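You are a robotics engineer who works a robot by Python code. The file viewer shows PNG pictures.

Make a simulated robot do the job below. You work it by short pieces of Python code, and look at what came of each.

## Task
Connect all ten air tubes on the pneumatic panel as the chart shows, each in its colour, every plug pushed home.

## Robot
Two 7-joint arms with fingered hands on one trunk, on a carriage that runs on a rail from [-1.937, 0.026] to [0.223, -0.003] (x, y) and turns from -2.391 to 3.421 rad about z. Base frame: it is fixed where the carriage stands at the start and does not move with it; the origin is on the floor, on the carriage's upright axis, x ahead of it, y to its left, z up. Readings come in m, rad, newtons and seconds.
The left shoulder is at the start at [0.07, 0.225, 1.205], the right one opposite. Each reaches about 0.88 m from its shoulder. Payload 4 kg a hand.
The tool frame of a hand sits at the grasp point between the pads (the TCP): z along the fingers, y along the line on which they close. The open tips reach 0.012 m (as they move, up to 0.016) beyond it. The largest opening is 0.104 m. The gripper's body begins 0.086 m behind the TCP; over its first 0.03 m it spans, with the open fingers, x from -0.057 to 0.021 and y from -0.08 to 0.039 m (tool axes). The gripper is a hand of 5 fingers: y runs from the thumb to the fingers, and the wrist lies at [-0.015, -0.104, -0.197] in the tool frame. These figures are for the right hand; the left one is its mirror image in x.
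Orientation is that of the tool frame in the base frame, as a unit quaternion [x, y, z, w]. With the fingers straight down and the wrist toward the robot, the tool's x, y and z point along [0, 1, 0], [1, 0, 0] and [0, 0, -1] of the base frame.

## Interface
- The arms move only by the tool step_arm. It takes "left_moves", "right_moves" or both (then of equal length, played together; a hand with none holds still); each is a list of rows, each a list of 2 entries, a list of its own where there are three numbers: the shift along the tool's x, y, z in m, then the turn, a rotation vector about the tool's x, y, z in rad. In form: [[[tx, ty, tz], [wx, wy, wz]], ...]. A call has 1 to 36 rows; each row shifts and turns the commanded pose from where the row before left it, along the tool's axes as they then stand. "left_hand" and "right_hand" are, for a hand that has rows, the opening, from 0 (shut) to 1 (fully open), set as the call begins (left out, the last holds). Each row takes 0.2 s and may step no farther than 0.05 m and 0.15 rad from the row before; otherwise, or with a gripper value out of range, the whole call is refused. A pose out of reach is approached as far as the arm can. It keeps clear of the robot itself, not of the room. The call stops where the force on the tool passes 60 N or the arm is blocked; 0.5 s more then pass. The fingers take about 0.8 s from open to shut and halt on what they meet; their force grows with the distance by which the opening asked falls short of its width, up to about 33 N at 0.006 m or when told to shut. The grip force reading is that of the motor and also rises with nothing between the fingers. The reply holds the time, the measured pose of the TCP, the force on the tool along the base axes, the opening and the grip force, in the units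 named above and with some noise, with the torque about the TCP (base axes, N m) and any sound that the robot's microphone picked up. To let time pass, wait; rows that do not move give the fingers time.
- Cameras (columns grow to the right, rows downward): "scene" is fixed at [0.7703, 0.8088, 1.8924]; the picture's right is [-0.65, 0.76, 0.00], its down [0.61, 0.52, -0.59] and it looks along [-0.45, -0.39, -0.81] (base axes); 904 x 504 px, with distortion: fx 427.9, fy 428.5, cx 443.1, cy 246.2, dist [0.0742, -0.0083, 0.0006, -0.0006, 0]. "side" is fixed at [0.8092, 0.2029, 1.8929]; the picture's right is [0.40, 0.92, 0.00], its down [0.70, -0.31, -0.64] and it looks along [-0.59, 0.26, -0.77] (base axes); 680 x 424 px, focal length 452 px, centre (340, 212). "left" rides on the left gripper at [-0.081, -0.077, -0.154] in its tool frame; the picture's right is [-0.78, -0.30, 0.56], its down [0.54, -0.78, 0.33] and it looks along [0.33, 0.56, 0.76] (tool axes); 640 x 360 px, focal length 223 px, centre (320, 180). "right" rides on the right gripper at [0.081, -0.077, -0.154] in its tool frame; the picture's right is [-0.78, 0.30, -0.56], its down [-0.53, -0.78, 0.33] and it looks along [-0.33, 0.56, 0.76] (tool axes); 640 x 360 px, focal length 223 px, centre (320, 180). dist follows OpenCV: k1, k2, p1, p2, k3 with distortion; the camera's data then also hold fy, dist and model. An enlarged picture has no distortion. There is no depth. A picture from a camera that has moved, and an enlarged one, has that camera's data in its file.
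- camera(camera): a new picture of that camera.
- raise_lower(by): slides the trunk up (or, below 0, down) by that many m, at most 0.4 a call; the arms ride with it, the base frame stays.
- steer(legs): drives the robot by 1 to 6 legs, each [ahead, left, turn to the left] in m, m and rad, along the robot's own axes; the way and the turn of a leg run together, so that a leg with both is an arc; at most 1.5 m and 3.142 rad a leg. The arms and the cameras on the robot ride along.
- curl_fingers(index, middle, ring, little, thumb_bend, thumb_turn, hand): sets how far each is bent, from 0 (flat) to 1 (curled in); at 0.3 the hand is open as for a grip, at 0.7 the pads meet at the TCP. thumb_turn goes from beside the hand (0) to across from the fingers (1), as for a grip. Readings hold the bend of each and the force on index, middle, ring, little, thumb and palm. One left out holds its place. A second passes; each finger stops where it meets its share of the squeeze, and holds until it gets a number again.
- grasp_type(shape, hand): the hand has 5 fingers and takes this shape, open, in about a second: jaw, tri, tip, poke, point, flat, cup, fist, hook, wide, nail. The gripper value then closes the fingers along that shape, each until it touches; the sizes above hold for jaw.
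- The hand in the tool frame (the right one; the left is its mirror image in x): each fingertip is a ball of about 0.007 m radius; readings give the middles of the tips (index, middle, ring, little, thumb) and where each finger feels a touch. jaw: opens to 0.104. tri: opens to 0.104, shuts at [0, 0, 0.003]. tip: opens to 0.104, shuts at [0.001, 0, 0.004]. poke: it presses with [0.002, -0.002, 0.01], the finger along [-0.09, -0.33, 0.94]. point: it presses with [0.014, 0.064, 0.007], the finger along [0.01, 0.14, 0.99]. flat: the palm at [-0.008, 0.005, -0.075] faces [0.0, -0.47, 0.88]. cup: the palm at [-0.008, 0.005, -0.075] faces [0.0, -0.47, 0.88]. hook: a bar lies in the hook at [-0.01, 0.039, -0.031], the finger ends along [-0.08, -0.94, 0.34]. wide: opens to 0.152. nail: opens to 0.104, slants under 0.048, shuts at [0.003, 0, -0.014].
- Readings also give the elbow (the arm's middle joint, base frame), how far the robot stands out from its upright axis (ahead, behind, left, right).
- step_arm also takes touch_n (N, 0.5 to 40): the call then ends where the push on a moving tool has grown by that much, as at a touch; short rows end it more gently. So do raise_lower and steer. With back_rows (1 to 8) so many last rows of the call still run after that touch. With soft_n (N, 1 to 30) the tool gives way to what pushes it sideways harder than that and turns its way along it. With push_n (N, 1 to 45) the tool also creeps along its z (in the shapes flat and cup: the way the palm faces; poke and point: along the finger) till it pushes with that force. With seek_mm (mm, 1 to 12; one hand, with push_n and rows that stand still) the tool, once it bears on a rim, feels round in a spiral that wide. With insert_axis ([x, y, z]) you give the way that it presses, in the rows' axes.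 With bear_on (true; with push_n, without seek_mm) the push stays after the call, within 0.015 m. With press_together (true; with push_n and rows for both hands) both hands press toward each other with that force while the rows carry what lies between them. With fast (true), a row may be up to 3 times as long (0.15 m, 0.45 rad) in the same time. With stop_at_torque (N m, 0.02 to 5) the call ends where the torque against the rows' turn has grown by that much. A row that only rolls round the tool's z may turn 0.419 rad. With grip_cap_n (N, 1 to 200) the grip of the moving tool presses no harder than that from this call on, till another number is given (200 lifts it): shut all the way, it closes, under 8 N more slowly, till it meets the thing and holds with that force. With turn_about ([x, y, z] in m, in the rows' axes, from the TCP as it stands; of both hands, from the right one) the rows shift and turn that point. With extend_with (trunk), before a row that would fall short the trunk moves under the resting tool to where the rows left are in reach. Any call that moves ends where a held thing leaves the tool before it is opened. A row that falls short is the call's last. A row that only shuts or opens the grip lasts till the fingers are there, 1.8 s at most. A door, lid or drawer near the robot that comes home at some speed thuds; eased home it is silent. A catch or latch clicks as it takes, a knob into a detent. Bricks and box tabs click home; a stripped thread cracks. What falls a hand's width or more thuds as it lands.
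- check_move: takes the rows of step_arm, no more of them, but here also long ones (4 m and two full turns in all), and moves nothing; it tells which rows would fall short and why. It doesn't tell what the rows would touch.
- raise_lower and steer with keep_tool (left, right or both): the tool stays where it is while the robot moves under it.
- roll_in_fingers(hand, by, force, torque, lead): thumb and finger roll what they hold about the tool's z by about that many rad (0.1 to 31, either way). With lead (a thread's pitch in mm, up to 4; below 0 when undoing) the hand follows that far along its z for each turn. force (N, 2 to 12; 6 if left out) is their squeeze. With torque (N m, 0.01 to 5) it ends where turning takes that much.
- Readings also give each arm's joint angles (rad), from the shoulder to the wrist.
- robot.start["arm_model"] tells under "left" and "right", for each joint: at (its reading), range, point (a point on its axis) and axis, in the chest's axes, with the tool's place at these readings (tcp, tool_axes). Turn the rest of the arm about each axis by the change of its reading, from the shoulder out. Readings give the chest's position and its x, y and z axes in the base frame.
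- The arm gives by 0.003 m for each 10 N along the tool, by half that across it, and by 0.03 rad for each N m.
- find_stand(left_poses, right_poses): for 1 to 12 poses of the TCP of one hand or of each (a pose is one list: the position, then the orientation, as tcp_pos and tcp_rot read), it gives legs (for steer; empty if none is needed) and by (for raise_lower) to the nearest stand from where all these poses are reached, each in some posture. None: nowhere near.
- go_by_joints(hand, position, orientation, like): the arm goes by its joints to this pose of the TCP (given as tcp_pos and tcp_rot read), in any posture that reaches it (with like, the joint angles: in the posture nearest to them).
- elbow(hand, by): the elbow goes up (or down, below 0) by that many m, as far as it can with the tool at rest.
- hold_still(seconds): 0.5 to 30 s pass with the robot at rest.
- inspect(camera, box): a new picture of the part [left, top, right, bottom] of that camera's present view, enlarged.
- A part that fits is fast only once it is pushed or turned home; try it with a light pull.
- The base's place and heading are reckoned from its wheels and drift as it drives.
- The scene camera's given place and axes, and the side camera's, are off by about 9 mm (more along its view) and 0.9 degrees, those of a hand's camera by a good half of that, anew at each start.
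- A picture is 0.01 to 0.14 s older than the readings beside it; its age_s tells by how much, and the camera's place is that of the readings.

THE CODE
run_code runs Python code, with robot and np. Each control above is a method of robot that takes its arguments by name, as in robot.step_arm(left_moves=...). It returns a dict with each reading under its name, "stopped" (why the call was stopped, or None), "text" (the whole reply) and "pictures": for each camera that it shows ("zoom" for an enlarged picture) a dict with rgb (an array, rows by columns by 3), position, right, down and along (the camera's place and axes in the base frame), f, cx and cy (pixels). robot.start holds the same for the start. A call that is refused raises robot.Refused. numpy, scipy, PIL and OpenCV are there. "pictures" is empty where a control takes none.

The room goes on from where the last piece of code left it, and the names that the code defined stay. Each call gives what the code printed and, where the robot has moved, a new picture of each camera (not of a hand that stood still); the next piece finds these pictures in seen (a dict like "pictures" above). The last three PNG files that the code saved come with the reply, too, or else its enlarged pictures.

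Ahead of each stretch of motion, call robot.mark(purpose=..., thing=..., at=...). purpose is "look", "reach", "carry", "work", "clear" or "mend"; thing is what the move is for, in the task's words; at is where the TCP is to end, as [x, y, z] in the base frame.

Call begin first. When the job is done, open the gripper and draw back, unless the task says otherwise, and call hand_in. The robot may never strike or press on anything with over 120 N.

Request:
begin()

```text
The code runs in /workdir/runs/start0.
t: 0.0
left_tcp_pos: [0.3725, 0.4171, 1.0812]
left_tcp_rot: [0.707, 0.707, -0.001, 0.001]
left_wrist_force: [0.4, -0.6, 0.0]
left_wrist_torque: [0.01, -0.03, 0.04]
left_opening: 0.1036
left_finger_force: 0.0
left_shape: jaw
left_bend: [0.3, 0.3, 0.3, 0.3, 0.3, 0.97]
left_finger forces: [0.1, 0.1, 0.0, 0.0, 0.1, 0.0]
left_fingertips: [[-0.0069, 0.0582, 0.0031], [0.0108, 0.0599, 0.0039], [0.0281, 0.0601, -0.0001], [0.0426, 0.0568, -0.019], [0.0001, -0.0595, 0.0032]]
left_joint angles: [-0.122, 1.059, 0.785, 2.334, 1.274, -1.782, 0.368]
left_elbow: [0.0661, 0.527, 1.0493]
right_tcp_pos: [0.6394, 0.053, 1.1865]
right_tcp_rot: [0.707, 0.708, 0.0, -0.001]
right_wrist_force: [0.4, 0.1, -0.8]
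right_wrist_torque: [0.01, 0.0, 0.01]
right_opening: 0.1036
right_finger_force: 0.0
right_shape: jaw
right_bend: [0.3, 0.3, 0.3, 0.3, 0.3, 0.97]
right_finger forces: [0.0, 0.1, 0.0, 0.0, 0.0, 0.0]
right_fingertips: [[0.0056, 0.0573, 0.0021], [-0.0115, 0.0589, 0.0038], [-0.0275, 0.059, -0.0002], [-0.0431, 0.0568, -0.0196], [-0.0009, -0.0593, 0.0017]]
right_joint angles: [1.803, 0.094, -1.356, 1.227, -2.014, 1.585, -2.056]
right_elbow: [0.4006, -0.2392, 1.2863]
trunk travel left (down, up): [-0.7, 0.24]
robot x, y, heading: [0.0019, 0.0014, 0.0]
stands out: [0.715, 2.159, 0.603, 0.309]
chest position: [-0.0011, 0.0004, 1.2048]
chest axes: [[1.0, 0.0, 0.0], [0.0, 1.0, 0.0], [0.0, 0.0, 1.0]]
at 0 s; pictures: scene, right, left, side
```

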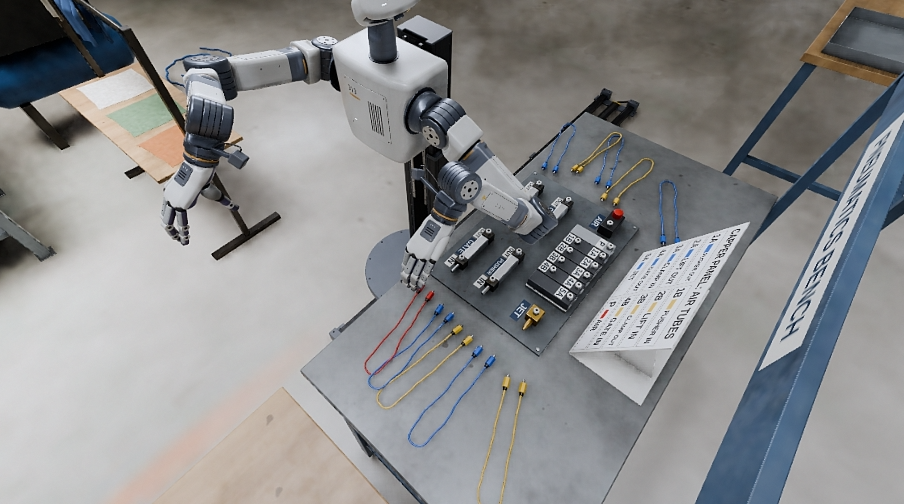

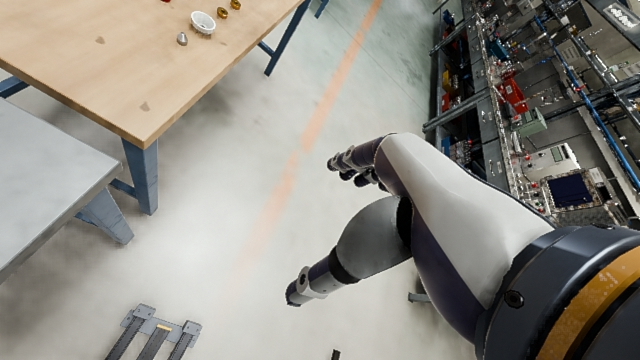

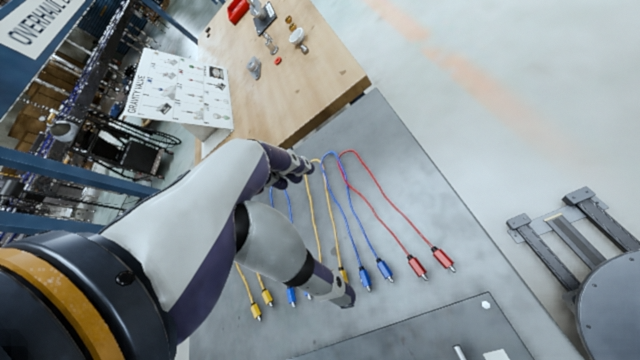

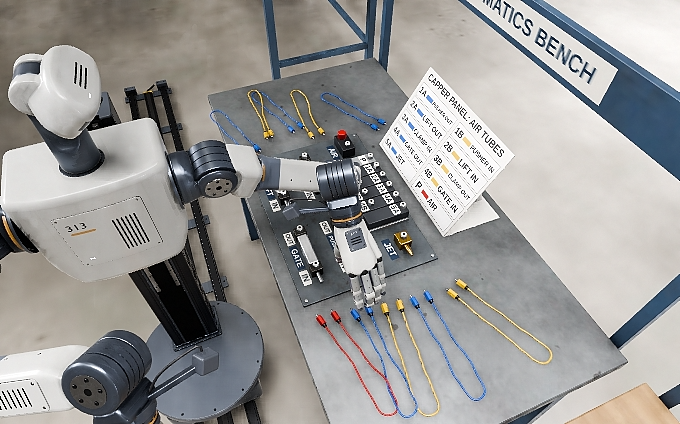

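```python
import numpy as np, json
from PIL import Image
print(robot.start.keys())
print(json.dumps(robot.start["arm_model"], default=lambda o: np.round(o,4).tolist()))
for k,v in robot.start['pictures'].items():
    print(k,{kk:(vv if kk!='rgb' else vv.shape) for kk,vv in v.items()})
r=robot.inspect(camera='side',box=[370,55,530,245]); Image.fromarray(r['pictures']['zoom']['rgb']).save('a.png'); print({k:v for k,v in r['pictures']['zoom'].items() if k!='rgb'}, r['pictures']['zoom']['rgb'].shape)
r=robot.inspect(camera='scene',box=[420,170,650,370]); Image.fromarray(r['pictures']['zoom']['rgb']).save('b.png')
r=robot.inspect(camera='side',box=[250,120,450,320]); Image.fromarray(r['pictures']['zoom']['rgb']).save('c.png')
```

```text
dict_keys(['stopped', 'text', 't', 'left_tcp_pos', 'left_tcp_rot', 'left_wrist_force', 'left_wrist_torque', 'left_opening', 'left_finger_force', 'left_shape', 'left_bend', 'left_finger forces', 'left_fingertips', 'left_joint angles', 'left_elbow', 'right_tcp_pos', 'right_tcp_rot', 'right_wrist_force', 'right_wrist_torque', 'right_opening', 'right_finger_force', 'right_shape', 'right_bend', 'right_finger forces', 'right_fingertips', 'right_joint angles', 'right_elbow', 'trunk travel left (down, up)', 'robot x, y, heading', 'stands out', 'chest position', 'chest axes', 'pictures', 'arm_model'])
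{"left": {"at": [-0.12217, 1.05854, 0.78575, 2.33403, 1.27357, -1.78163, 0.36844], "range": [[-1.15192, 2.96706], [-0.40143, 2.56563], [-2.56563, 2.56563], [0.03491, 2.51327], [-2.86234, 2.86234], [-2.00713, 2.00713], [-3.00197, 3.00197]], "point": [[0.07, 0.155, 0.0], [0.07, 0.225, 0.0], [0.0639, 0.3139, -0.0496], [0.0652, 0.5283, -0.1549], [0.1368, 0.5096, -0.0813], [0.2679, 0.433, 0.0746], [0.301, 0.433, 0.0306]], "axis": [[0.0, -1.0, 0.0], [0.9926, 0.0, -0.1218], [0.0597, -0.8716, 0.4865], [0.627, -0.3465, -0.6977], [-0.6025, 0.352, -0.7163], [-0.2885, -0.9328, -0.2158], [-0.6016, 0.0012, 0.7988]], "slides": [false, false, false, false, false, false, false], "tcp": [0.3723, 0.4178, -0.1227], "tool_axes": [[0.0008, 1.0, -0.0009], [1.0, -0.0008, -0.0002], [-0.0002, -0.0009, -1.0]]}, "right": {"at": [1.80327, 0.09425, -1.35664, 1.22766, -2.01481, 1.58493, -2.05582], "range": [[-1.15192, 2.96706], [-0.40143, 2.56563], [-2.56563, 2.56563], [0.03491, 2.51327], [-2.86234, 2.86234], [-2.00713, 2.00713], [-3.00197, 3.00197]], "point": [[0.07, -0.155, 0.0], [0.07, -0.225, 0.0], [0.1688, -0.2346, 0.0234], [0.4002, -0.2375, 0.0826], [0.4554, -0.1553, 0.1152], [0.5346, 0.0372, 0.1788], [0.5677, 0.0372, 0.1348]], "axis": [[0.0, -1.0, 0.0], [0.2305, 0.0, -0.9731], [0.9688, -0.094, 0.2294], [-0.2446, -0.2116, 0.9462], [0.364, 0.8845, 0.2919], [-0.7064, 0.4664, -0.5324], [0.6018, -0.0001, -0.7986]], "slides": [false, false, false, false, false, false, false], "tcp": [0.639, 0.0522, -0.0185], "tool_axes": [[0.0002, 1.0, 0.0], [1.0, -0.0002, 0.0], [0.0, 0.0, -1.0]]}}
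scene {'position': array([0.7703, 0.8088, 1.8924]), 'right': array([-0.6508,  0.7593,  0.    ]), 'down': array([ 0.6116,  0.5242, -0.5926]), 'along': array([-0.4499, -0.3856, -0.8055]), 'f': 427.9, 'cx': 443.1, 'cy': 246.2, 'fy': 428.5, 'dist': array([ 0.0742, -0.0083,  0.0006, -0.0006,  0.    ]), 'model': 'radial', 'age_s': 0.018, 'rgb': (504, 904, 3)}
right {'position': array([0.5623, 0.1321, 1.3397]), 'right': array([ 0.2953, -0.7767,  0.5564]), 'down': array([-0.7768, -0.5342, -0.3333]), 'along': array([ 0.5562, -0.3339, -0.7611]), 'f': 223.3, 'cx': 320.0, 'cy': 180.0, 'age_s': 0.047, 'rgb': (360, 640, 3)}
left {'position': array([0.2959, 0.337 , 1.2361]), 'right': array([-0.2976, -0.7759, -0.5562]), 'down': array([-0.7751,  0.5366, -0.3337]), 'along': array([ 0.5573,  0.3317, -0.7611]), 'f': 223.3, 'cx': 320.0, 'cy': 180.0, 'age_s': 0.033, 'rgb': (360, 640, 3)}
side {'position': array([0.8092, 0.2029, 1.8929]), 'right': array([0.4019, 0.9157, 0.    ]), 'down': array([ 0.7009, -0.3076, -0.6436]), 'along': array([-0.5893,  0.2586, -0.7654]), 'f': 452.2, 'cx': 340.0, 'cy': 212.0, 'age_s': 0.035, 'rgb': (424, 680, 3)}
{'position': array([0.8092, 0.2029, 1.8929]), 'right': array([0.4019, 0.9157, 0.    ]), 'down': array([ 0.7009, -0.3076, -0.6436]), 'along': array([-0.5893,  0.2586, -0.7654]), 'f': 1009.0, 'cx': 94.5, 'cy': 350.4, 'age_s': 0.035} (424, 680, 3)
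at 0 s; pictures: a.png, b.png, c.png
```

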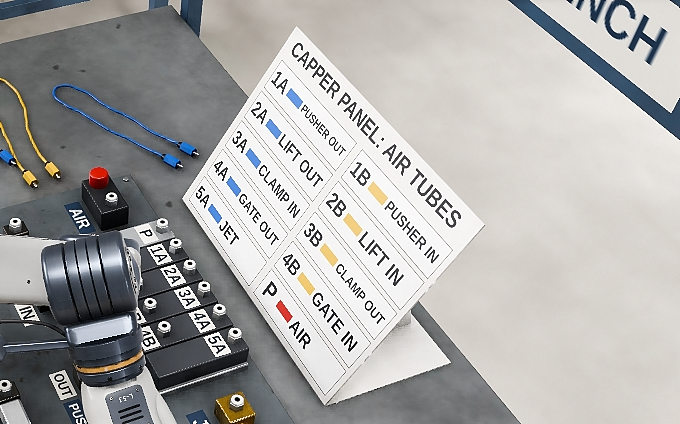

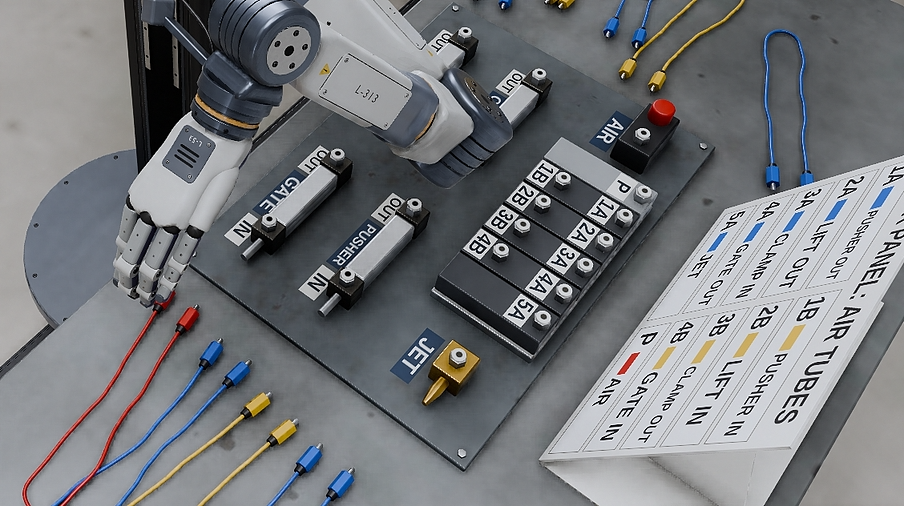

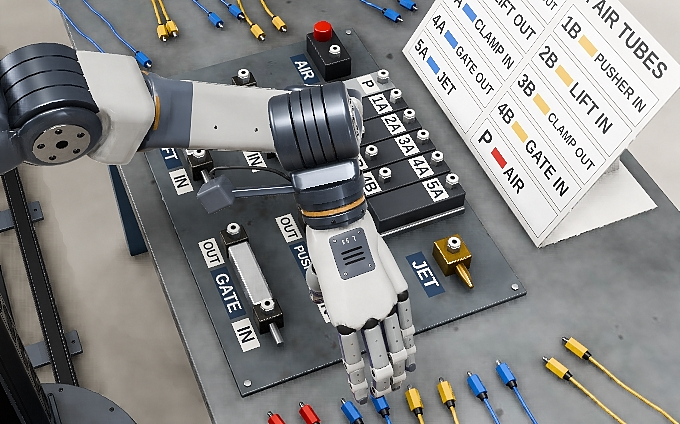

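```python
import cv2
from scipy.spatial.transform import Rotation as Rot
Z={}
def zoom(cam,box,name):
    r=robot.inspect(camera=cam,box=box); p=r['pictures']['zoom']; Z[name]=p
    Image.fromarray(p['rgb']).save(name+'.png'); return p
def ray(p,u,v):
    fy=p.get('fy',p['f'])
    if 'dist' in p:
        K=np.array([[p['f'],0,p['cx']],[0,fy,p['cy']],[0,0,1.]])
        x,y=cv2.undistortPoints(np.array([[[u,v]]],float),K,np.array(p['dist']))[0,0]
    else:
        x,y=(u-p['cx'])/p['f'],(v-p['cy'])/fy
    d=p['along']+x*p['right']+y*p['down']
    return np.array(p['position'],float),d/np.linalg.norm(d)
def onz(p,u,v,z):
    o,d=ray(p,u,v); return o+d*(z-o[2])/d[2]
def proj(p,X):
    X=np.asarray(X,float)-p['position']; x,y,z=X@p['right'],X@p['down'],X@p['along']
    x=x/z;y=y/z
    if 'dist' in p:
        k1,k2,p1,p2,k3=p['dist']; r2=x*x+y*y; k=1+k1*r2+k2*r2*r2
        x,y=x*k+2*p1*x*y+p2*(r2+2*x*x), y*k+p1*(r2+2*y*y)+2*p2*x*y
    return np.stack([p['cx']+p['f']*x,p['cy']+p.get('fy',p['f'])*y],-1)
def tri(rays):
    A=np.zeros((3,3));b=np.zeros(3)
    for o,d in rays:
        M=np.eye(3)-np.outer(d,d);A+=M;b+=M@o
    X=np.linalg.solve(A,b)
    return X,[float(np.linalg.norm(np.cross(X-o,d))) for o,d in rays]
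np.set_printoptions(precision=4,suppress=True,linewidth=160)
zoom('scene',[340,275,560,504],'s1')
zoom('scene',[520,110,720,250],'s2')
zoom('side',[200,70,400,170],'d2')
```

```text
at 0 s; pictures: s1.png, s2.png, d2.png
```

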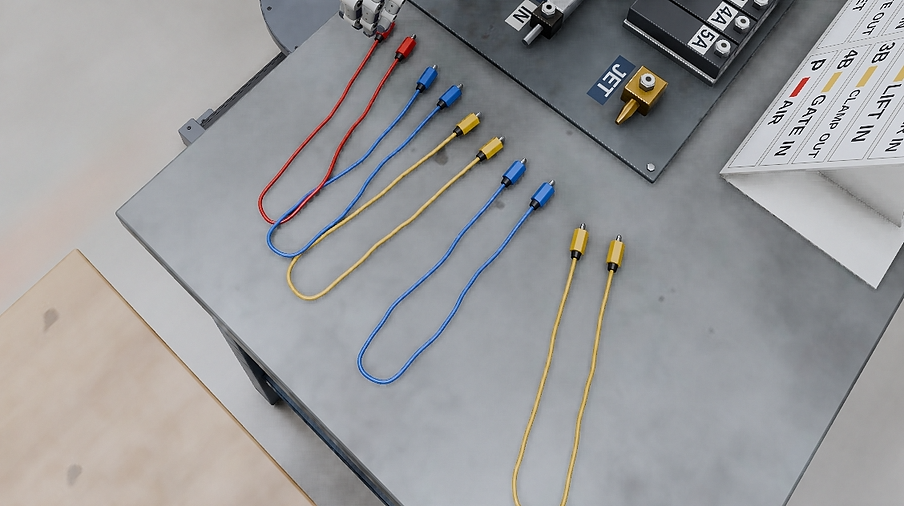

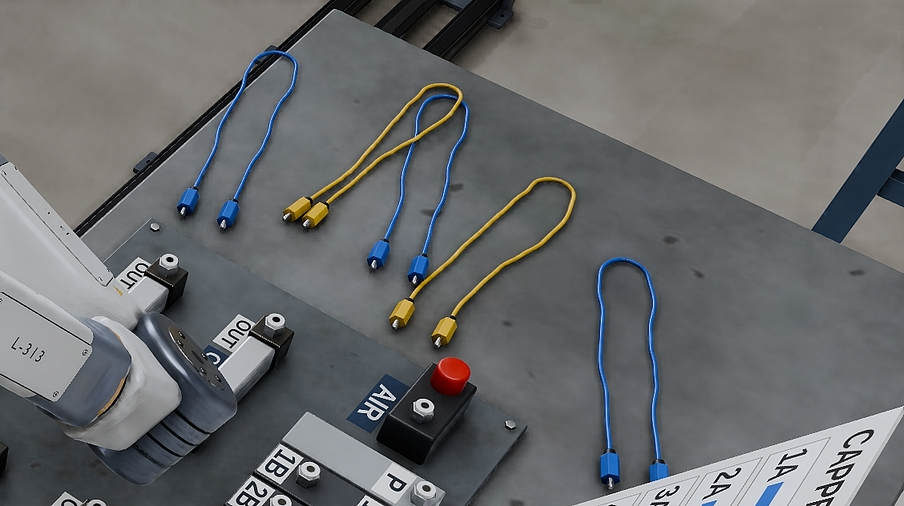

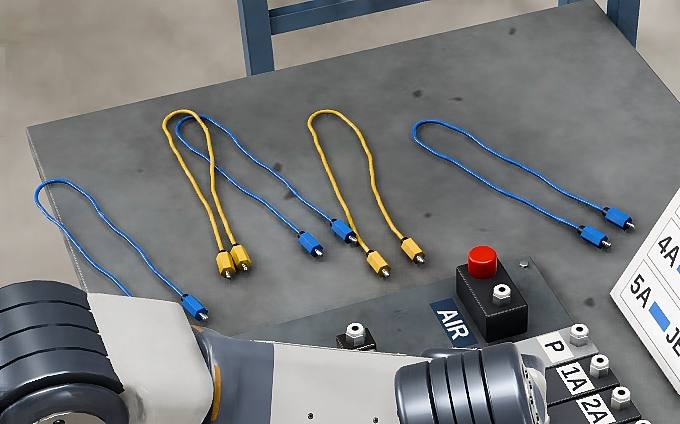

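```python
zoom('side',[300,270,480,380],'d1')
zoom('left',[330,220,480,310],'l1')
zoom('scene',[520,230,620,320],'s3')
```

```text
at 0 s; pictures: d1.png, l1.png, s3.png
```

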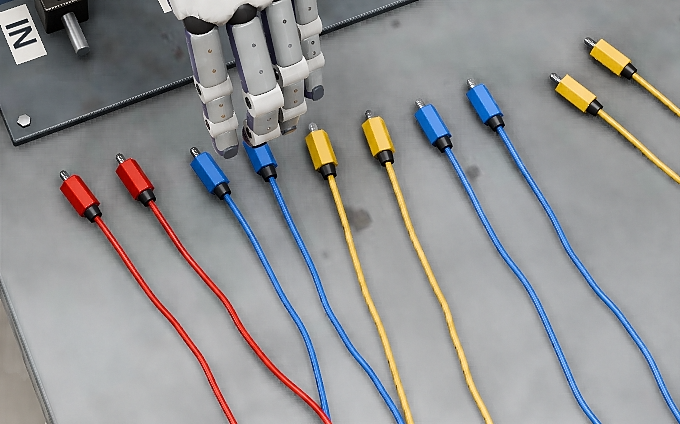

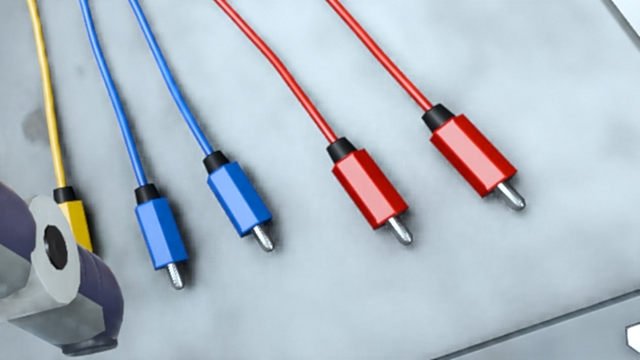

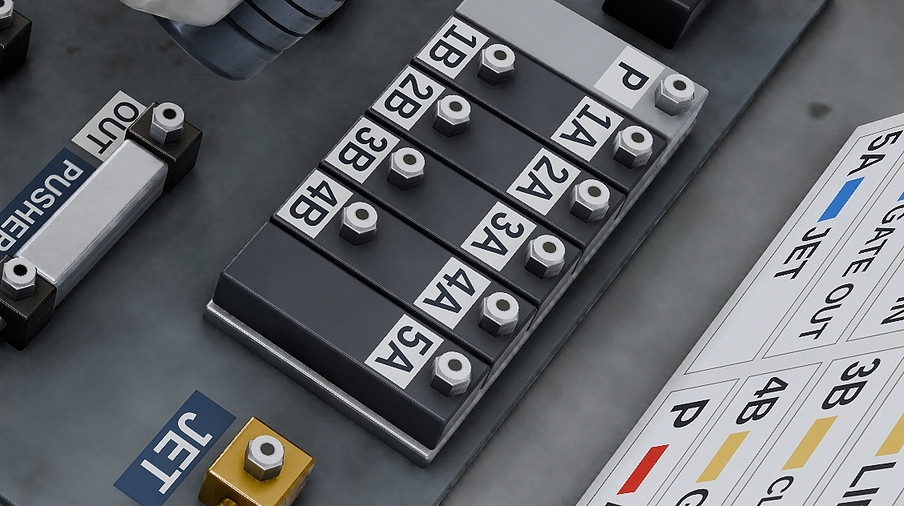

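```python
zoom('scene',[420,170,650,370],'b'); zoom('side',[250,120,450,320],'c'); zoom('side',[370,55,530,245],'a')
M={
'jet':[('b',458,355),('c',454,243)],
'5A':[('b',543,318),('c',452,179)],
'4A':[('b',565,291),('c',437,156)],
'3A':[('b',586,265),('c',423,134)],
'2A':[('b',606,240),('c',409,114)],
'1A':[('b',626,215),('c',396,93)],
'P':[('b',645,192),('c',383,74)],
'4B':[('b',501,249),('c',385,171)],
'AIR':[('b',644,134),('c',335,48)],
'gateout':[('b',338,154),('c',233,229)],
'gatein':[('b',269,221),('c',267,304)],
'screw1':[('b',462,453),('c',515,286)],
'screw2':[('b',703,146),('d2',524,264)],
'clampout':[('s2',275,321),('d2',355,329)],
'red2tip':[('s1',414,36),('d1',119,155),('l1',408,242)],
'blue1tip':[('s1',435,66),('d1',193,149),('l1',271,249)],
'y1tip':[('s1',478,114),('d1',312,124)],
'b3tip':[('s1',525,159),('d1',418,100)],
'y4tip':[('s1',619,236),('d1',587,39)],
'red2back':[('s1',396,58),('d1',151,203),('l1',337,142)],
'fy tip':[('s2',392,326),('d2',386,275)],
'fb tip':[('s2',181,216),('d2',205,318)],
'tabcorner':[('s2',335,10),('d2',27,127)],
}
for k,v in M.items():
    X,e=tri([ray(Z[n],u,w) for n,u,w in v]); print(k,X,np.round(e,4))
```

```text
jet [0.2185 0.6522 0.9273] [0.0099 0.0099]
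5A [0.1324 0.6956 0.9377] [0.0107 0.0107]
4A [0.0898 0.6963 0.9385] [0.0114 0.0114]
3A [0.0483 0.6969 0.9402] [0.0119 0.0119]
2A [0.0061 0.6972 0.9395] [0.012 0.012]
1A [-0.0354  0.6978  0.9422] [0.0125 0.0125]
P [-0.078   0.6985  0.9414] [0.013 0.013]
4B [0.0894 0.6192 0.9417] [0.0123 0.0123]
AIR [-0.1547  0.658   0.941 ] [0.0148 0.0148]
gateout [0.088  0.4058 0.9259] [0.0123 0.0123]
gatein [0.2096 0.4041 0.9234] [0.0125 0.0125]
screw1 [0.2847 0.7083 0.8882] [0.0097 0.0097]
screw2 [-0.2234  0.7131  0.8987] [0.0147 0.0147]
clampout [-0.1636  0.517   0.9356] [0.0153 0.0153]
red2tip [0.3191 0.3984 0.8727] [0.0133 0.0106 0.003 ]
blue1tip [0.3339 0.4445 0.872 ] [0.0129 0.0102 0.003 ]
y1tip [0.3554 0.5233 0.8836] [0.0112 0.0112]
b3tip [0.3649 0.597  0.8815] [0.0093 0.0093]
y4tip [0.3707 0.725  0.8845] [0.0087 0.0087]
red2back [0.3574 0.4034 0.8731] [0.012  0.0092 0.0033]
fy tip [-0.2639  0.5848  0.8955] [0.0161 0.0161]
fb tip [-0.2073  0.3941  0.9524] [0.0193 0.0193]
tabcorner [-0.6342  0.3212  0.8938] [0.0215 0.0215]
at 0 s; pictures: b.png, c.png, a.png
```

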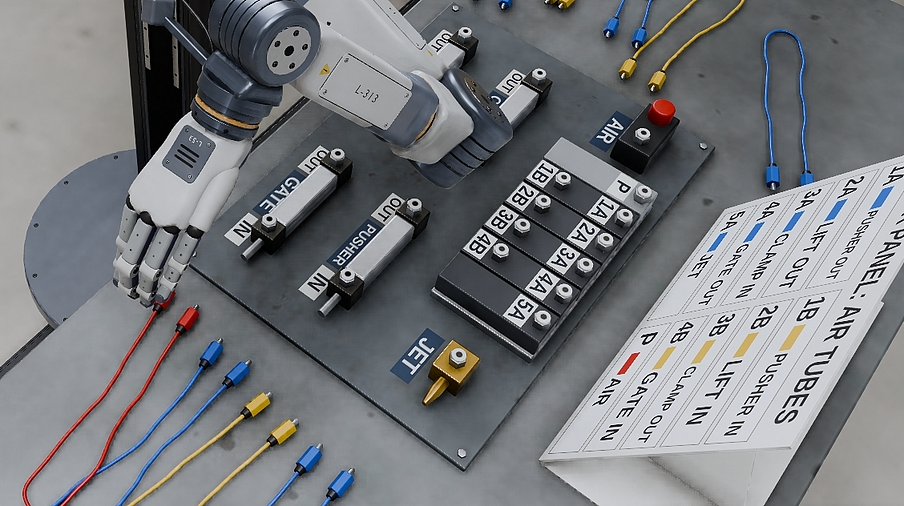

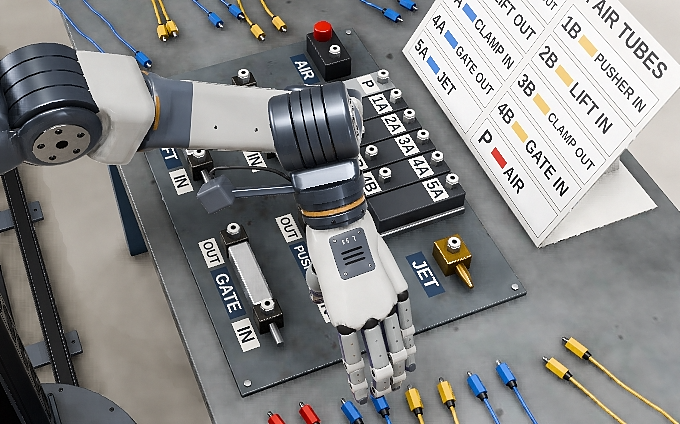

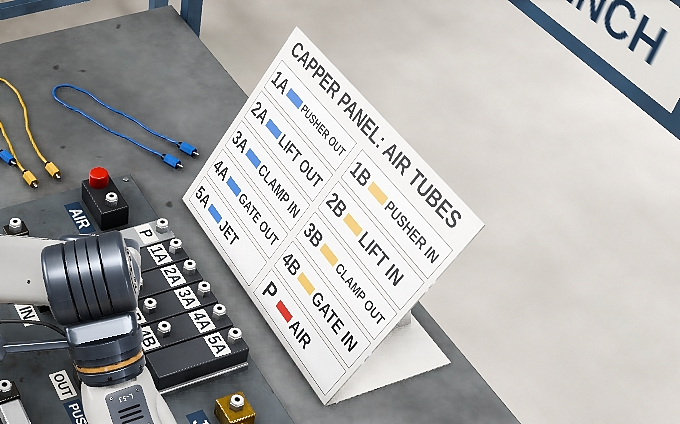

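```python
zoom('scene',[130,130,280,260],'h1'); zoom('scene',[370,170,500,300],'h2'); zoom('right',[240,100,480,320],'h3')
AM=robot.start['arm_model']
def fk(side,q,full=False):
    m=AM[side]; R=np.eye(3); t=np.zeros(3); pts=[]; axs=[]
    for i in range(7):
        p=np.array(m['point'][i]); a=np.array(m['axis'][i]); a=a/np.linalg.norm(a)
        pts.append(R@p+t); axs.append(R@a)
        Ri=Rot.from_rotvec(a*(q[i]-m['at'][i])).as_matrix()
        t=t+R@(p-Ri@p); R=R@Ri
    P=R@np.array(m['tcp'])+t; T=R@np.array(m['tool_axes']).T
    return (P,T,np.array(pts),np.array(axs)) if full else (P,T)
for s in ['left','right']:
    print(fk(s,robot.start[s+'_joint angles']), fk(s,[0,0,0,0.035,0,0,0],True)[2])
import os; print(os.cpu_count())
```

```text
(array([ 0.3722,  0.4177, -0.1228]), array([[ 0.0018,  1.    , -0.0012],
       [ 1.    , -0.0018, -0.0004],
       [-0.0004, -0.0012, -1.    ]])) [[ 0.07    0.155   0.    ]
 [ 0.07    0.225   0.    ]
 [ 0.07    0.225  -0.102 ]
 [ 0.09    0.225  -0.34  ]
 [ 0.0736  0.225  -0.4431]
 [ 0.0813  0.225  -0.6606]
 [ 0.0832  0.225  -0.7156]]
(array([ 0.6389,  0.0524, -0.0185]), array([[ 0.0001,  1.    , -0.0011],
       [ 1.    , -0.0001,  0.0009],
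       [ 0.0009, -0.0011, -1.    ]])) [[ 0.07   -0.155   0.    ]
 [ 0.07   -0.225   0.    ]
 [ 0.07   -0.225  -0.102 ]
 [ 0.09   -0.225  -0.34  ]
 [ 0.0737 -0.2249 -0.443 ]
 [ 0.0812 -0.2249 -0.6605]
 [ 0.0832 -0.2249 -0.7155]]
2
at 0 s; pictures: h1.png, h2.png, h3.png
```

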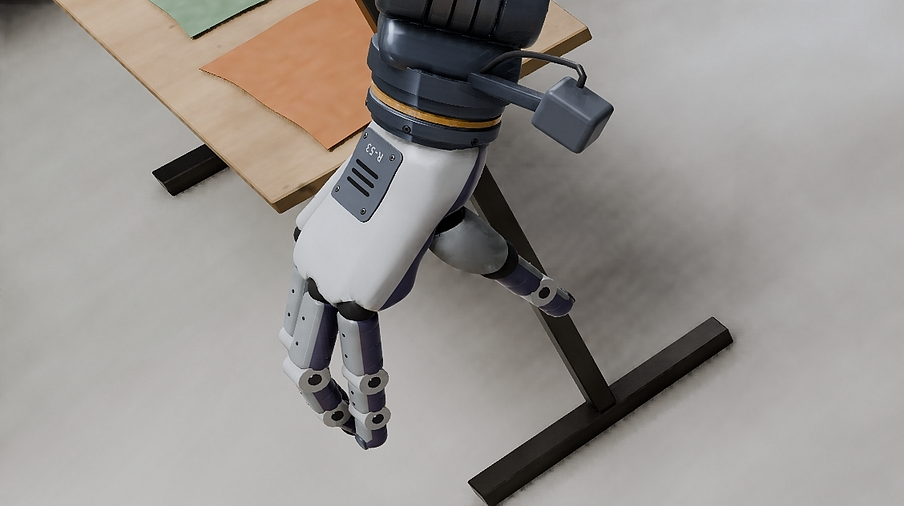

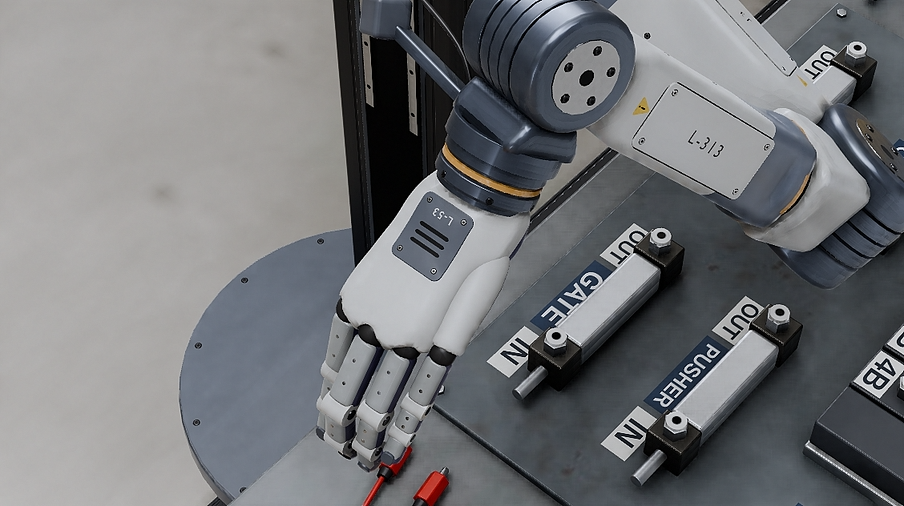

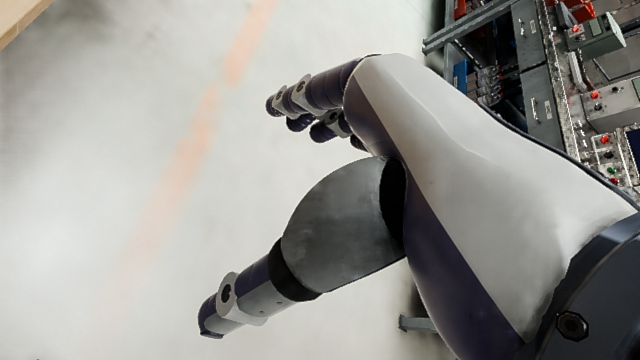

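```python
import time
_M={s:dict(p=np.array(AM[s]['point']),a=np.array(AM[s]['axis'])/np.linalg.norm(AM[s]['axis'],axis=1)[:,None],at=np.array(AM[s]['at']),rg=np.array(AM[s]['range']),tcp=np.array(AM[s]['tcp']),T=Rot.from_matrix(np.array(AM[s]['tool_axes']).T).as_matrix()) for s in AM}
def skew(a): return np.array([[0,-a[2],a[1]],[a[2],0,-a[0]],[-a[1],a[0],0]])
for s in _M:
    _M[s]['K']=[skew(a) for a in _M[s]['a']]; _M[s]['K2']=[k@k for k in _M[s]['K']]
def fkb(side,Q):
    m=_M[side]; n=len(Q); R=np.tile(np.eye(3),(n,1,1)); t=np.zeros((n,3)); pts=[];axs=[]
    for i in range(7):
        p=m['p'][i]; pts.append(R@p+t); axs.append(R@m['a'][i]); d=Q[:,i]-m['at'][i]
        Ri=np.eye(3)+np.sin(d)[:,None,None]*m['K'][i]+(1-np.cos(d))[:,None,None]*m['K2'][i]
        t=t+np.einsum('nij,nj->ni',R,p-Ri@p); R=R@Ri
    return R@m['tcp']+t,R@m['T'],np.stack(pts,1),np.stack(axs,1)
def ikb(side,P,T,Q0,it=40,marg=0.03,center=0.0):
    m=_M[side]; Q=Q0.copy(); lo=m['rg'][:,0]+marg; hi=m['rg'][:,1]-marg
    for k in range(it):
        p,R,pts,axs=fkb(side,Q)
        e=np.concatenate([P-p,0.25*Rot.from_matrix(T@R.transpose(0,2,1)).as_rotvec()],1)
        J=np.concatenate([np.cross(axs,p[:,None]-pts),0.25*axs],2).transpose(0,2,1)
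        Ji=J.transpose(0,2,1)@np.linalg.inv(J@J.transpose(0,2,1)+4e-4*np.eye(6))
        dq=np.einsum('nij,nj->ni',Ji,e)
        if center and k<it-6:
            u=(Q-(lo+hi)/2)/((hi-lo)/2); g=-center*u**5
            dq+=g-np.einsum('nij,nj->ni',Ji@J,g)
        dq*=np.minimum(1,0.5/np.abs(dq).max(1).clip(1e-9))[:,None]
        Q=np.clip(Q+dq,lo,hi)
    p,R,pts,axs=fkb(side,Q)
    err=np.linalg.norm(P-p,axis=1)+0.25*Rot.from_matrix(T@R.transpose(0,2,1)).magnitude()
    return Q,err,pts
def Rz(a): return Rot.from_rotvec([0,0,a]).as_matrix()
def best(side,P,T,stand,n=24):
    C=np.array([stand[0],0,stand[2]]); Rc=Rz(stand[1]); m=_M[side]
    rng=np.random.default_rng(0); Q0=rng.uniform(m['rg'][:,0],m['rg'][:,1],(n,7))*0.7
    Q,err,pts=ikb(side,Rc.T@(P-C),Rc.T@T,Q0,center=0.3)
    el=pts[:,3]@Rc.T+C
    mg=np.minimum(Q-m['rg'][:,0],m['rg'][:,1]-Q).min(1)
    ok=(err<0.002)&(el[:,2]>1.08)&(np.abs(pts[:,3,1])>0.2)&(np.abs(Q[:,5])<2)
    if not ok.any(): return None
    i=np.argmax(np.where(ok,mg,-1)); return mg[i],Q[i],el[i]
def pin_tool(side,al): return np.array([(1 if side=='right' else -1)*np.sin(al),0,np.cos(al)])
def T_pick(side,al,az):
    a=np.array([np.cos(az),np.sin(az),0]); dn=np.array([0,0,-1.])
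    z=a*np.cos(al)+dn*abs(np.sin(al)); sg=np.sign(pin_tool(side,al)[0])
    x=sg*(a*abs(np.sin(al))-dn*np.cos(al)); return np.stack([x,np.cross(z,x),z],1)
def T_ins(side,al,az):
    h=np.array([np.cos(az),np.sin(az),0]); dn=np.array([0,0,-1.])
    z=dn*np.cos(al)+h*abs(np.sin(al)); sg=np.sign(pin_tool(side,al)[0])
    x=sg*(dn*abs(np.sin(al))-h*np.cos(al)); return np.stack([x,np.cross(z,x),z],1)
t0=time.time()
st=(0.03,np.pi/2,1.38)
for al in [50,-45]:
  print('alpha',al)
  for nm,P in dict(p5A=[0.13,0.697,0.95],pP=[-0.08,0.697,0.95],jet=[0.22,0.65,0.94],gin=[0.21,0.405,0.935],gout=[0.088,0.405,0.935],lin=[-0.04,0.405,0.935],lout=[-0.164,0.405,0.935],air=[-0.155,0.66,0.95]).items():
    row=[]
    for az in range(-30,211,30):
        b=best('right',np.array(P),T_ins('right',np.radians(al),np.radians(az)),st); row.append('  -  ' if b is None else '%5.2f'%b[0])
    print(nm.ljust(5),*row)
for P,az in [([0.34,0.36,0.88],190),([0.36,0.52,0.88],175),([0.39,0.73,0.88],200)]:
    print(best('right',np.array(P),T_pick('right',np.radians(50),np.radians(az)),st), best('left',np.array(P),T_pick('left',np.radians(-45),np.radians(az)),(0.22,0.8,1.35)))
print(time.time()-t0)
```

```text
alpha 50
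p5A     -     -    0.59  0.84  0.92  0.71   -     -     -  
pP      -     -     -     -    0.44   -     -     -     -  
jet     -    0.52  0.86  0.99  1.13  0.91   -     -     -  
gin    0.10  0.10  0.44  0.35  0.43  0.63  0.90  0.62  0.29
gout    -     -     -    0.46  0.43  0.57  0.83  0.78  0.36
lin     -     -     -     -    0.59  0.65  0.89  0.73  0.36
lout    -     -     -     -    0.48  0.62  0.60  0.39   -  
air     -     -     -     -     -     -     -     -     -  
alpha -45
p5A     -     -     -     -     -    0.48  0.89  0.85   -  
pP      -     -     -     -     -     -     -    0.46   -  
jet     -     -     -    0.15  0.14  0.79  1.06  0.77  0.16
gin    0.19  0.17  0.16  0.16  0.08  0.39  0.40  0.57  0.83
gout    -     -     -     -     -    0.13  0.44  0.52  0.75
lin     -     -     -     -     -     -     -    0.62  0.80
lout    -     -     -     -     -     -     -     -    0.64
air     -     -     -     -     -     -     -     -     -  
(np.float64(0.8744797659585819), array([-0.0215,  1.2519, -0.8733,  1.6388, -0.278 ,  0.3478,  1.9597]), array([0.5731, 0.0803, 1.2586])) (np.float64(0.1425854098508661), array([ 1.2528,  0.1298, -2.2205,  1.5475,  1.3728, -1.8645,  2.2903]), array([0.3089, 0.4551, 1.2325]))
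(np.float64(1.1558406912487076), array([ 0.0755,  0.8069, -0.3587,  1.3373,  1.7065, -0.5685, -0.1887]), array([0.4957, 0.1068, 1.1418])) (np.float64(0.16147553465462283), array([ 1.1851,  0.3721, -2.024 ,  1.4091,  0.8405, -1.8457,  1.7121]), array([0.2371, 0.494 , 1.2203]))
None None
5.1647162437438965
at 0 s; pictures: none, as the robot has not moved
```

```python
PL={ # name: picture, tip px, body back px
'R1':('d1',(61,172),(91,210)),'R2':('d1',(119,155),(145,194)),
'B1a':('d1',(193,149),(220,186)),'B1b':('d1',(246,132),(266,168)),
'Y1a':('d1',(312,124),(327,166)),'Y1b':('d1',(368,111),(385,152)),
'B2a':('d1',(418,100),(442,138)),'B2b':('d1',(470,80),(494,117)),
'Y2a':('d1',(552,74),(591,104)),'Y2b':('d1',(587,39),(626,69)),
'B3a':('s2',(181,216),(192,191)),'B3b':('s2',(222,229),(232,203)),
'Y3a':('s2',(283,219),(307,202)),'Y3b':('s2',(303,227),(324,206)),
'B4a':('s2',(372,270),(382,243)),'B4b':('s2',(414,285),(422,258)),
'Y4a':('s2',(392,326),(409,302)),'Y4b':('s2',(436,346),(451,319)),
'B5a':('s2',(610,490),(610,455)),'B5b':('d2',(634,228),(610,214))}
PP={}
for k,(n,a,b) in PL.items():
    A=onz(Z[n],*a,0.88);B=onz(Z[n],*b,0.88); az=np.arctan2(*(A-B)[[1,0]]); PP[k]=(B+(A-B)*0.36,az); print(k,PP[k][0],round(np.degrees(az)),round(np.linalg.norm(A-B),4))
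def plen(n,pts):
    X=np.array([onz(Z[n],u,v,0.875) for u,v in pts]); return np.linalg.norm(np.diff(X,axis=0),axis=1).sum()
print('B2',plen('s1',[(505,183),(460,237),(440,264),(395,303),(360,355),(363,373),(382,382),(402,372),(450,318),(472,280),(533,205)]))
print('R',plen('s1',[(378,38),(328,120),(295,155),(262,195),(262,212),(278,222),(325,180),(345,140),(396,60)]))
print('B3',plen('s2',[(195,187),(215,145),(225,118),(250,62),(275,51),(296,68),(290,90),(270,122),(262,148),(234,200)]))
print('B5',plen('s2',[(610,450),(602,360),(603,300),(601,270),(622,259),(648,275),(655,330),(658,400),(659,458)]))
print('Y4',plen('s2',[(410,298),(470,240),(535,181),(560,180),(573,200),(545,240),(500,268),(453,315)]))
ports=dict(p5A=[0.13,0.697,0.95],p4A=[0.09,0.697,.95],p3A=[0.048,0.697,.95],p1A=[-0.035,0.697,.95],pP=[-0.08,0.697,0.95],p1B=[-0.035,0.62,.95],jet=[0.22,0.65,0.94],gin=[0.21,0.405,0.935],gout=[0.088,0.405,0.935],pout=[0.088,0.515,0.935],lin=[-0.04,0.405,0.935],lout=[-0.164,0.405,0.935],air=[-0.155,0.66,0.95])
for st in [(0.03,np.pi/2,1.25),(0.03,np.pi/2,1.30)]:
  print(st)
  for nm,P in ports.items():
    row=[]
    for az in range(30,181,30):
        b=best('right',np.array(P),T_ins('right',np.radians(50),np.radians(az)),st); row.append('  -  ' if b is None else '%5.2f'%b[0])
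    print(nm.ljust(5),*row)
  for k in ['R1','B2b','Y2a','Y2b','B3a','Y3a','Y4b','B5a','B5b']:
    s='right' if PP[k][0][0]>0 else 'left'; print(k,best(s,PP[k][0],T_pick(s,np.radians(50),PP[k][1]),st))
```

```text
R1 [0.3279 0.3642 0.88  ] -167 0.0335
R2 [0.3316 0.4014 0.88  ] -172 0.0326
B1a [0.3464 0.448  0.88  ] -171 0.0315
B1b [0.3477 0.4825 0.88  ] -179 0.0288
Y1a [0.3615 0.5216 0.88  ] 171 0.0317
Y1b [0.3678 0.5608 0.88  ] 172 0.0315
B2a [0.374  0.5985 0.88  ] -179 0.0312
B2b [0.3745 0.6381 0.88  ] -180 0.0308
Y2a [0.3924 0.6986 0.88  ] -159 0.0323
Y2b [0.3789 0.7354 0.88  ] -160 0.0328
B3a [-0.2756  0.3642  0.88  ] 17 0.0366
B3b [-0.286   0.4016  0.88  ] 18 0.0372
Y3a [-0.333   0.4479  0.88  ] -9 0.0347
Y3b [-0.3376  0.4643  0.88  ] -1 0.037
B4a [-0.3295  0.5327  0.88  ] 15 0.0378
B4b [-0.3363  0.5697  0.88  ] 17 0.0367
Y4a [-0.2795  0.584   0.88  ] 4 0.0356
Y4b [-0.2844  0.6225  0.88  ] 8 0.0376
B5a [-0.2327  0.7956  0.88  ] 24 0.0372
B5b [-0.2896  0.846   0.88  ] 22 0.0326
B2 0.5094025836978191
R 0.503059926913922
B3 0.4796686805214604
B5 0.4816649224420293
Y4 0.4753226495597282
(0.03, 1.5707963267948966, 1.25)
p5A    0.66  0.93  0.83  1.00   -     -  
p4A    0.59  0.85  0.99  0.94   -     -  
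p3A    0.47  0.74  0.90  0.86   -     -  
p1A     -    0.51  0.68  0.68   -     -  
pP      -     -    0.56  0.57   -     -  
p1B     -    0.58  0.79  0.85  0.67   -  
jet    0.66  0.71  0.86  1.16  0.47   -  
gin     -     -    0.09  0.32  0.61  0.54
gout    -     -    0.09  0.25  0.53  0.75
pout   0.29  0.38  0.39  0.60  0.95  0.50
lin     -     -     -    0.35  0.60  0.83
lout    -     -     -    0.59  0.67  0.50
air     -     -    0.41  0.45   -     -  
R1 (np.float64(0.5301904898770489), array([ 0.6655,  1.5751, -1.4607,  1.9831, -0.3223,  0.3022,  2.2118]), array([0.5951, 0.0832, 1.2368]))
B2b (np.float64(0.5401559091916734), array([ 1.3717,  0.9771, -2.0255,  1.1305, -0.1049,  0.4765,  2.4475]), array([0.5267, 0.2694, 1.2008]))
Y2a None
Y2b None
B3a (np.float64(0.29856567336967643), array([-0.8431,  0.8707,  0.3184,  2.2147, -2.1393,  0.4848, -2.424 ]), array([-0.4591, -0.0774,  1.0933]))
Y3a (np.float64(0.6405542663309087), array([ 0.9331,  1.4634, -1.593 ,  1.6673, -0.3686,  0.4776,  2.3614]), array([-0.5309,  0.115 ,  1.2161]))
Y4b (np.float64(1.1197366350446214), array([ 0.7184,  1.0328, -1.0184,  1.3935,  1.7254, -0.4583,  0.2998]), array([-0.4783,  0.2022,  1.1148]))
B5a (np.float64(0.7072184829620448), array([ 1.1545,  0.5523, -1.4663,  0.7421,  1.6369, -0.3297,  0.6818]), array([-0.3565,  0.3451,  1.1307]))
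B5b None
(0.03, 1.5707963267948966, 1.3)
p5A    0.67  0.92  0.98  0.95   -     -  
p4A    0.56  0.82  0.91  0.89   -     -  
p3A    0.44  0.71  0.86  0.81   -     -  
p1A     -    0.48  0.66  0.63   -     -  
pP      -     -    0.54  0.52   -     -  
p1B     -    0.57  0.77  0.81  0.62   -  
jet    0.72  0.80  0.95  1.15  0.37   -  
gin     -    0.12  0.20  0.43  0.71  0.57
gout    -     -    0.21  0.36  0.63  0.77
pout   0.25  0.48  0.49  0.70  1.00  0.50
lin     -     -     -    0.45  0.70  0.80
lout    -     -     -    0.64  0.64  0.47
air     -     -     -    0.41   -     -  
R1 (np.float64(0.649517941564163), array([ 0.1007,  1.4468, -0.9427,  1.8638, -0.3391,  0.3119,  2.138 ]), array([0.5904, 0.0876, 1.2433]))
B2b (np.float64(0.9513725054540108), array([ 0.5875,  0.7579, -0.5686,  0.9863,  1.7699, -0.823 , -0.2421]), array([0.4809, 0.2251, 1.0977]))
Y2a None
Y2b None
B3a (np.float64(0.42784036698995376), array([-0.221 ,  1.4992, -0.8134,  2.0854,  2.1635,  0.3625, -0.0989]), array([-0.5331,  0.0749,  1.2592]))
Y3a (np.float64(0.9625299326170091), array([-0.1719,  0.8666,  0.052 ,  1.5507,  1.7358, -0.9651, -0.3034]), array([-0.4548,  0.0521,  1.0805]))
Y4b (np.float64(1.2209168869416613), array([ 0.5127,  0.876 , -0.7273,  1.2694,  1.6414, -0.5403,  0.1505]), array([-0.4477,  0.1948,  1.1087]))
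B5a (np.float64(0.46435386687990393), array([ 1.0161,  0.4097, -1.1359,  0.4993,  1.6948, -0.3699,  0.2933]), array([-0.3138,  0.3457,  1.1391]))
B5b None
at 0 s; pictures: none, as the robot has not moved
```

```python
def margins(side,poses,stand,n=10):
    C=np.array([stand[0],0,stand[2]]); Rc=Rz(stand[1]); m=_M[side]
    rng=np.random.default_rng(0); Q0=rng.uniform(m['rg'][:,0],m['rg'][:,1],(n,7))*0.6
    P=np.repeat(np.array([Rc.T@(p-C) for p,T in poses]),n,0); T=np.repeat(np.array([Rc.T@T for p,T in poses]),n,0)
    Q,err,pts=ikb(side,P,T,np.tile(Q0,(len(poses),1)),center=0.3,it=30)
    el=pts[:,3]@Rc.T+C
    mg=np.minimum(Q-m['rg'][:,0],m['rg'][:,1]-Q).min(1)
    ok=(err<0.002)&(el[:,2]>1.06)&(np.abs(pts[:,3,1])>0.2)
    return np.where(ok,mg,-1).reshape(-1,n).max(1)
al=np.radians(50)
posR=[(PP[k][0],T_pick('right',al,PP[k][1])) for k in ['R1','B1a','B2b','Y2a','Y2b']]+[(np.array(ports[k]),T_ins('right',al,np.radians(a))) for k,a in [('p5A',100),('p1B',110),('pP',110),('air',110),('jet',110),('gin',140),('gout',150)]]
res=[]
for x in [0.03,0.09,0.15,0.21]:
    for h in [1.57,1.77,1.97,2.17]:
        for z in [1.24,1.31]:
            mg=margins('right',posR,(x,h,z)); res.append((mg.min(),x,h,z,mg))
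for r in sorted(res,key=lambda r:-r[0])[:6]: print(r[1:4],np.round(r[4],2))
posL=[(PP[k][0],T_pick('left',al,PP[k][1])) for k in ['B3a','Y3a','Y4b','B5a','B5b']]+[(np.array(p),T_ins('left',al,np.radians(a))) for p,a in [(ports['p3A'],80),(ports['pP'],80),(ports['air'],80),(ports['pout'],60),(ports['lin'],40),(ports['lout'],40)]]
res=[]
for x in [0.03,-0.03,-0.09,-0.15]:
    for h in [1.57,1.37,1.17,0.97]:
        for z in [1.24,1.31]:
            mg=margins('left',posL,(x,h,z)); res.append((mg.min(),x,h,z,mg))
for r in sorted(res,key=lambda r:-r[0])[:6]: print(r[1:4],np.round(r[4],2))
for nm,u,v in [('chartL',183,198),('chartR',326,405),('chart back',451,365)]: print(nm,onz(Z['a'],u,v,0.875))
print(tri([ray(Z['a'],484,226),ray(robot.start['pictures']['scene'],673,348)]),tri([ray(Z['a'],297,27),ray(robot.start['pictures']['scene'],750,222)]))
```

```text
(0.09, 2.17, 1.31) [0.42 0.66 0.76 0.64 0.38 0.75 0.64 0.97 0.97 0.76 0.36 0.32]
(0.15, 2.17, 1.31) [0.31 0.45 0.94 0.75 0.72 0.75 0.72 1.08 0.89 0.71 0.29 0.32]
(0.09, 1.97, 1.24) [0.33 0.48 0.77 0.53 0.62 0.75 0.67 1.03 0.84 0.72 0.24 0.26]
(0.09, 1.77, 1.24) [0.33 0.52 0.36 0.48 0.21 0.91 0.85 0.75 0.57 0.85 0.32 0.38]
(0.03, 2.17, 1.24) [0.53 0.64 0.71 0.58 0.28 0.65 0.46 0.77 0.74 0.68 0.33 0.21]
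(0.21, 1.97, 1.31) [0.2  0.39 0.94 0.55 0.75 0.95 0.82 0.66 0.45 0.8  0.32 0.48]
(0.03, 1.17, 1.31) [0.36 0.66 0.98 1.   0.31 0.89 0.88 0.81 0.49 0.35 0.5 ]
(0.03, 0.97, 1.31) [0.49 0.83 0.92 1.11 0.55 0.75 0.78 0.74 0.38 0.3  0.5 ]
(-0.09, 1.37, 1.31) [0.26 0.66 0.94 0.92 0.34 0.74 1.06 0.87 0.81 0.44 0.44]
(-0.03, 0.97, 1.31) [0.3  0.79 0.85 1.17 0.78 0.79 0.75 0.67 0.42 0.25 0.39]
(0.03, 1.37, 1.24) [0.25 0.5  0.34 0.86 0.36 0.95 0.91 0.8  0.49 0.29 0.42]
(-0.09, 1.17, 1.31) [0.25 0.62 0.84 1.14 0.74 1.   0.88 0.73 0.64 0.34 0.35]
chartL [-0.1961  0.79    0.875 ]
chartR [0.2251 0.7779 0.875 ]
chart back [0.2348 0.9619 0.875 ]
(array([0.2424, 0.917 , 1.1365]), [0.0057331913697303265, 0.005733191369730372]) (array([-0.1518,  0.9183,  1.1456]), [0.011647949560318047, 0.01164794956031806])
at 0 s; pictures: none, as the robot has not moved
```

```python
LOG=[]
def show(r,side='right'):
    print('t',r['t'],'stopped',r['stopped'],'| pos',r[side+'_tcp_pos'],'F',r[side+'_wrist_force'],'open',r[side+'_opening'],'ff',r[side+'_finger forces'])
robot.mark(purpose='reach',thing='air tubes on the pneumatic bench',at=[-0.16,0.58,1.29])
r=robot.raise_lower(by=0.10); show(r)
r=robot.steer(legs=[[0.12,0,0],[0,0,1.95]]); print(r['text']); S=r
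```

```text
t 1.8 stopped None | pos [0.639, 0.0519, 1.2861] F [0.6, -0.8, -1.1] open 0.1036 ff [0.0, 0.1, 0.0, 0.0, 0.0, 0.0]
t: 7.8
left_tcp_pos: [-0.3991, 0.1968, 1.1823]
left_tcp_rot: [-0.18, 0.984, 0.0, 0.0]
left_wrist_force: [-0.7, -0.1, -0.4]
left_wrist_torque: [0.0, -0.01, 0.01]
left_opening: 0.1036
left_finger_force: 0.1
left_shape: jaw
left_bend: [0.3, 0.3, 0.3, 0.3, 0.3, 0.97]
left_finger forces: [0.1, 0.0, 0.1, 0.0, 0.1, 0.0]
left_fingertips: [[-0.0069, 0.0582, 0.0031], [0.0108, 0.0599, 0.0039], [0.0281, 0.0601, -0.0001], [0.0426, 0.0568, -0.019], [0.0001, -0.0595, 0.0032]]
left_joint angles: [-0.122, 1.059, 0.787, 2.334, 1.274, -1.782, 0.368]
left_elbow: [-0.3951, -0.1266, 1.1494]
right_tcp_pos: [-0.1531, 0.5772, 1.2863]
right_tcp_rot: [-0.181, 0.983, 0.0, 0.0]
right_wrist_force: [0.2, -0.1, -0.2]
right_wrist_torque: [0.05, 0.02, -0.02]
right_opening: 0.1036
right_finger_force: 0.1
right_shape: jaw
right_bend: [0.3, 0.3, 0.3, 0.3, 0.3, 0.97]
right_finger forces: [0.0, 0.0, 0.0, 0.0, 0.1, 0.0]
right_fingertips: [[0.0056, 0.0573, 0.0021], [-0.0115, 0.0589, 0.0038], [-0.0275, 0.059, -0.0002], [-0.0431, 0.0568, -0.0196], [-0.0009, -0.0593, 0.0017]]
right_joint angles: [1.805, 0.093, -1.356, 1.225, -2.014, 1.585, -2.058]
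right_elbow: [0.202, 0.4566, 1.3897]
trunk travel left (down, up): [-0.8, 0.14]
robot x, y, heading: [0.1238, -0.0022, 1.932]
stands out: [0.955, 0.235, 2.167, 0.344]
chest position: [0.1229, -0.0008, 1.3038]
chest axes: [[-0.3547, 0.935, -0.0001], [-0.935, -0.3547, 0.0002], [0.0002, 0.0002, 1.0]]
at 8 s; pictures: scene, right, left, side
```

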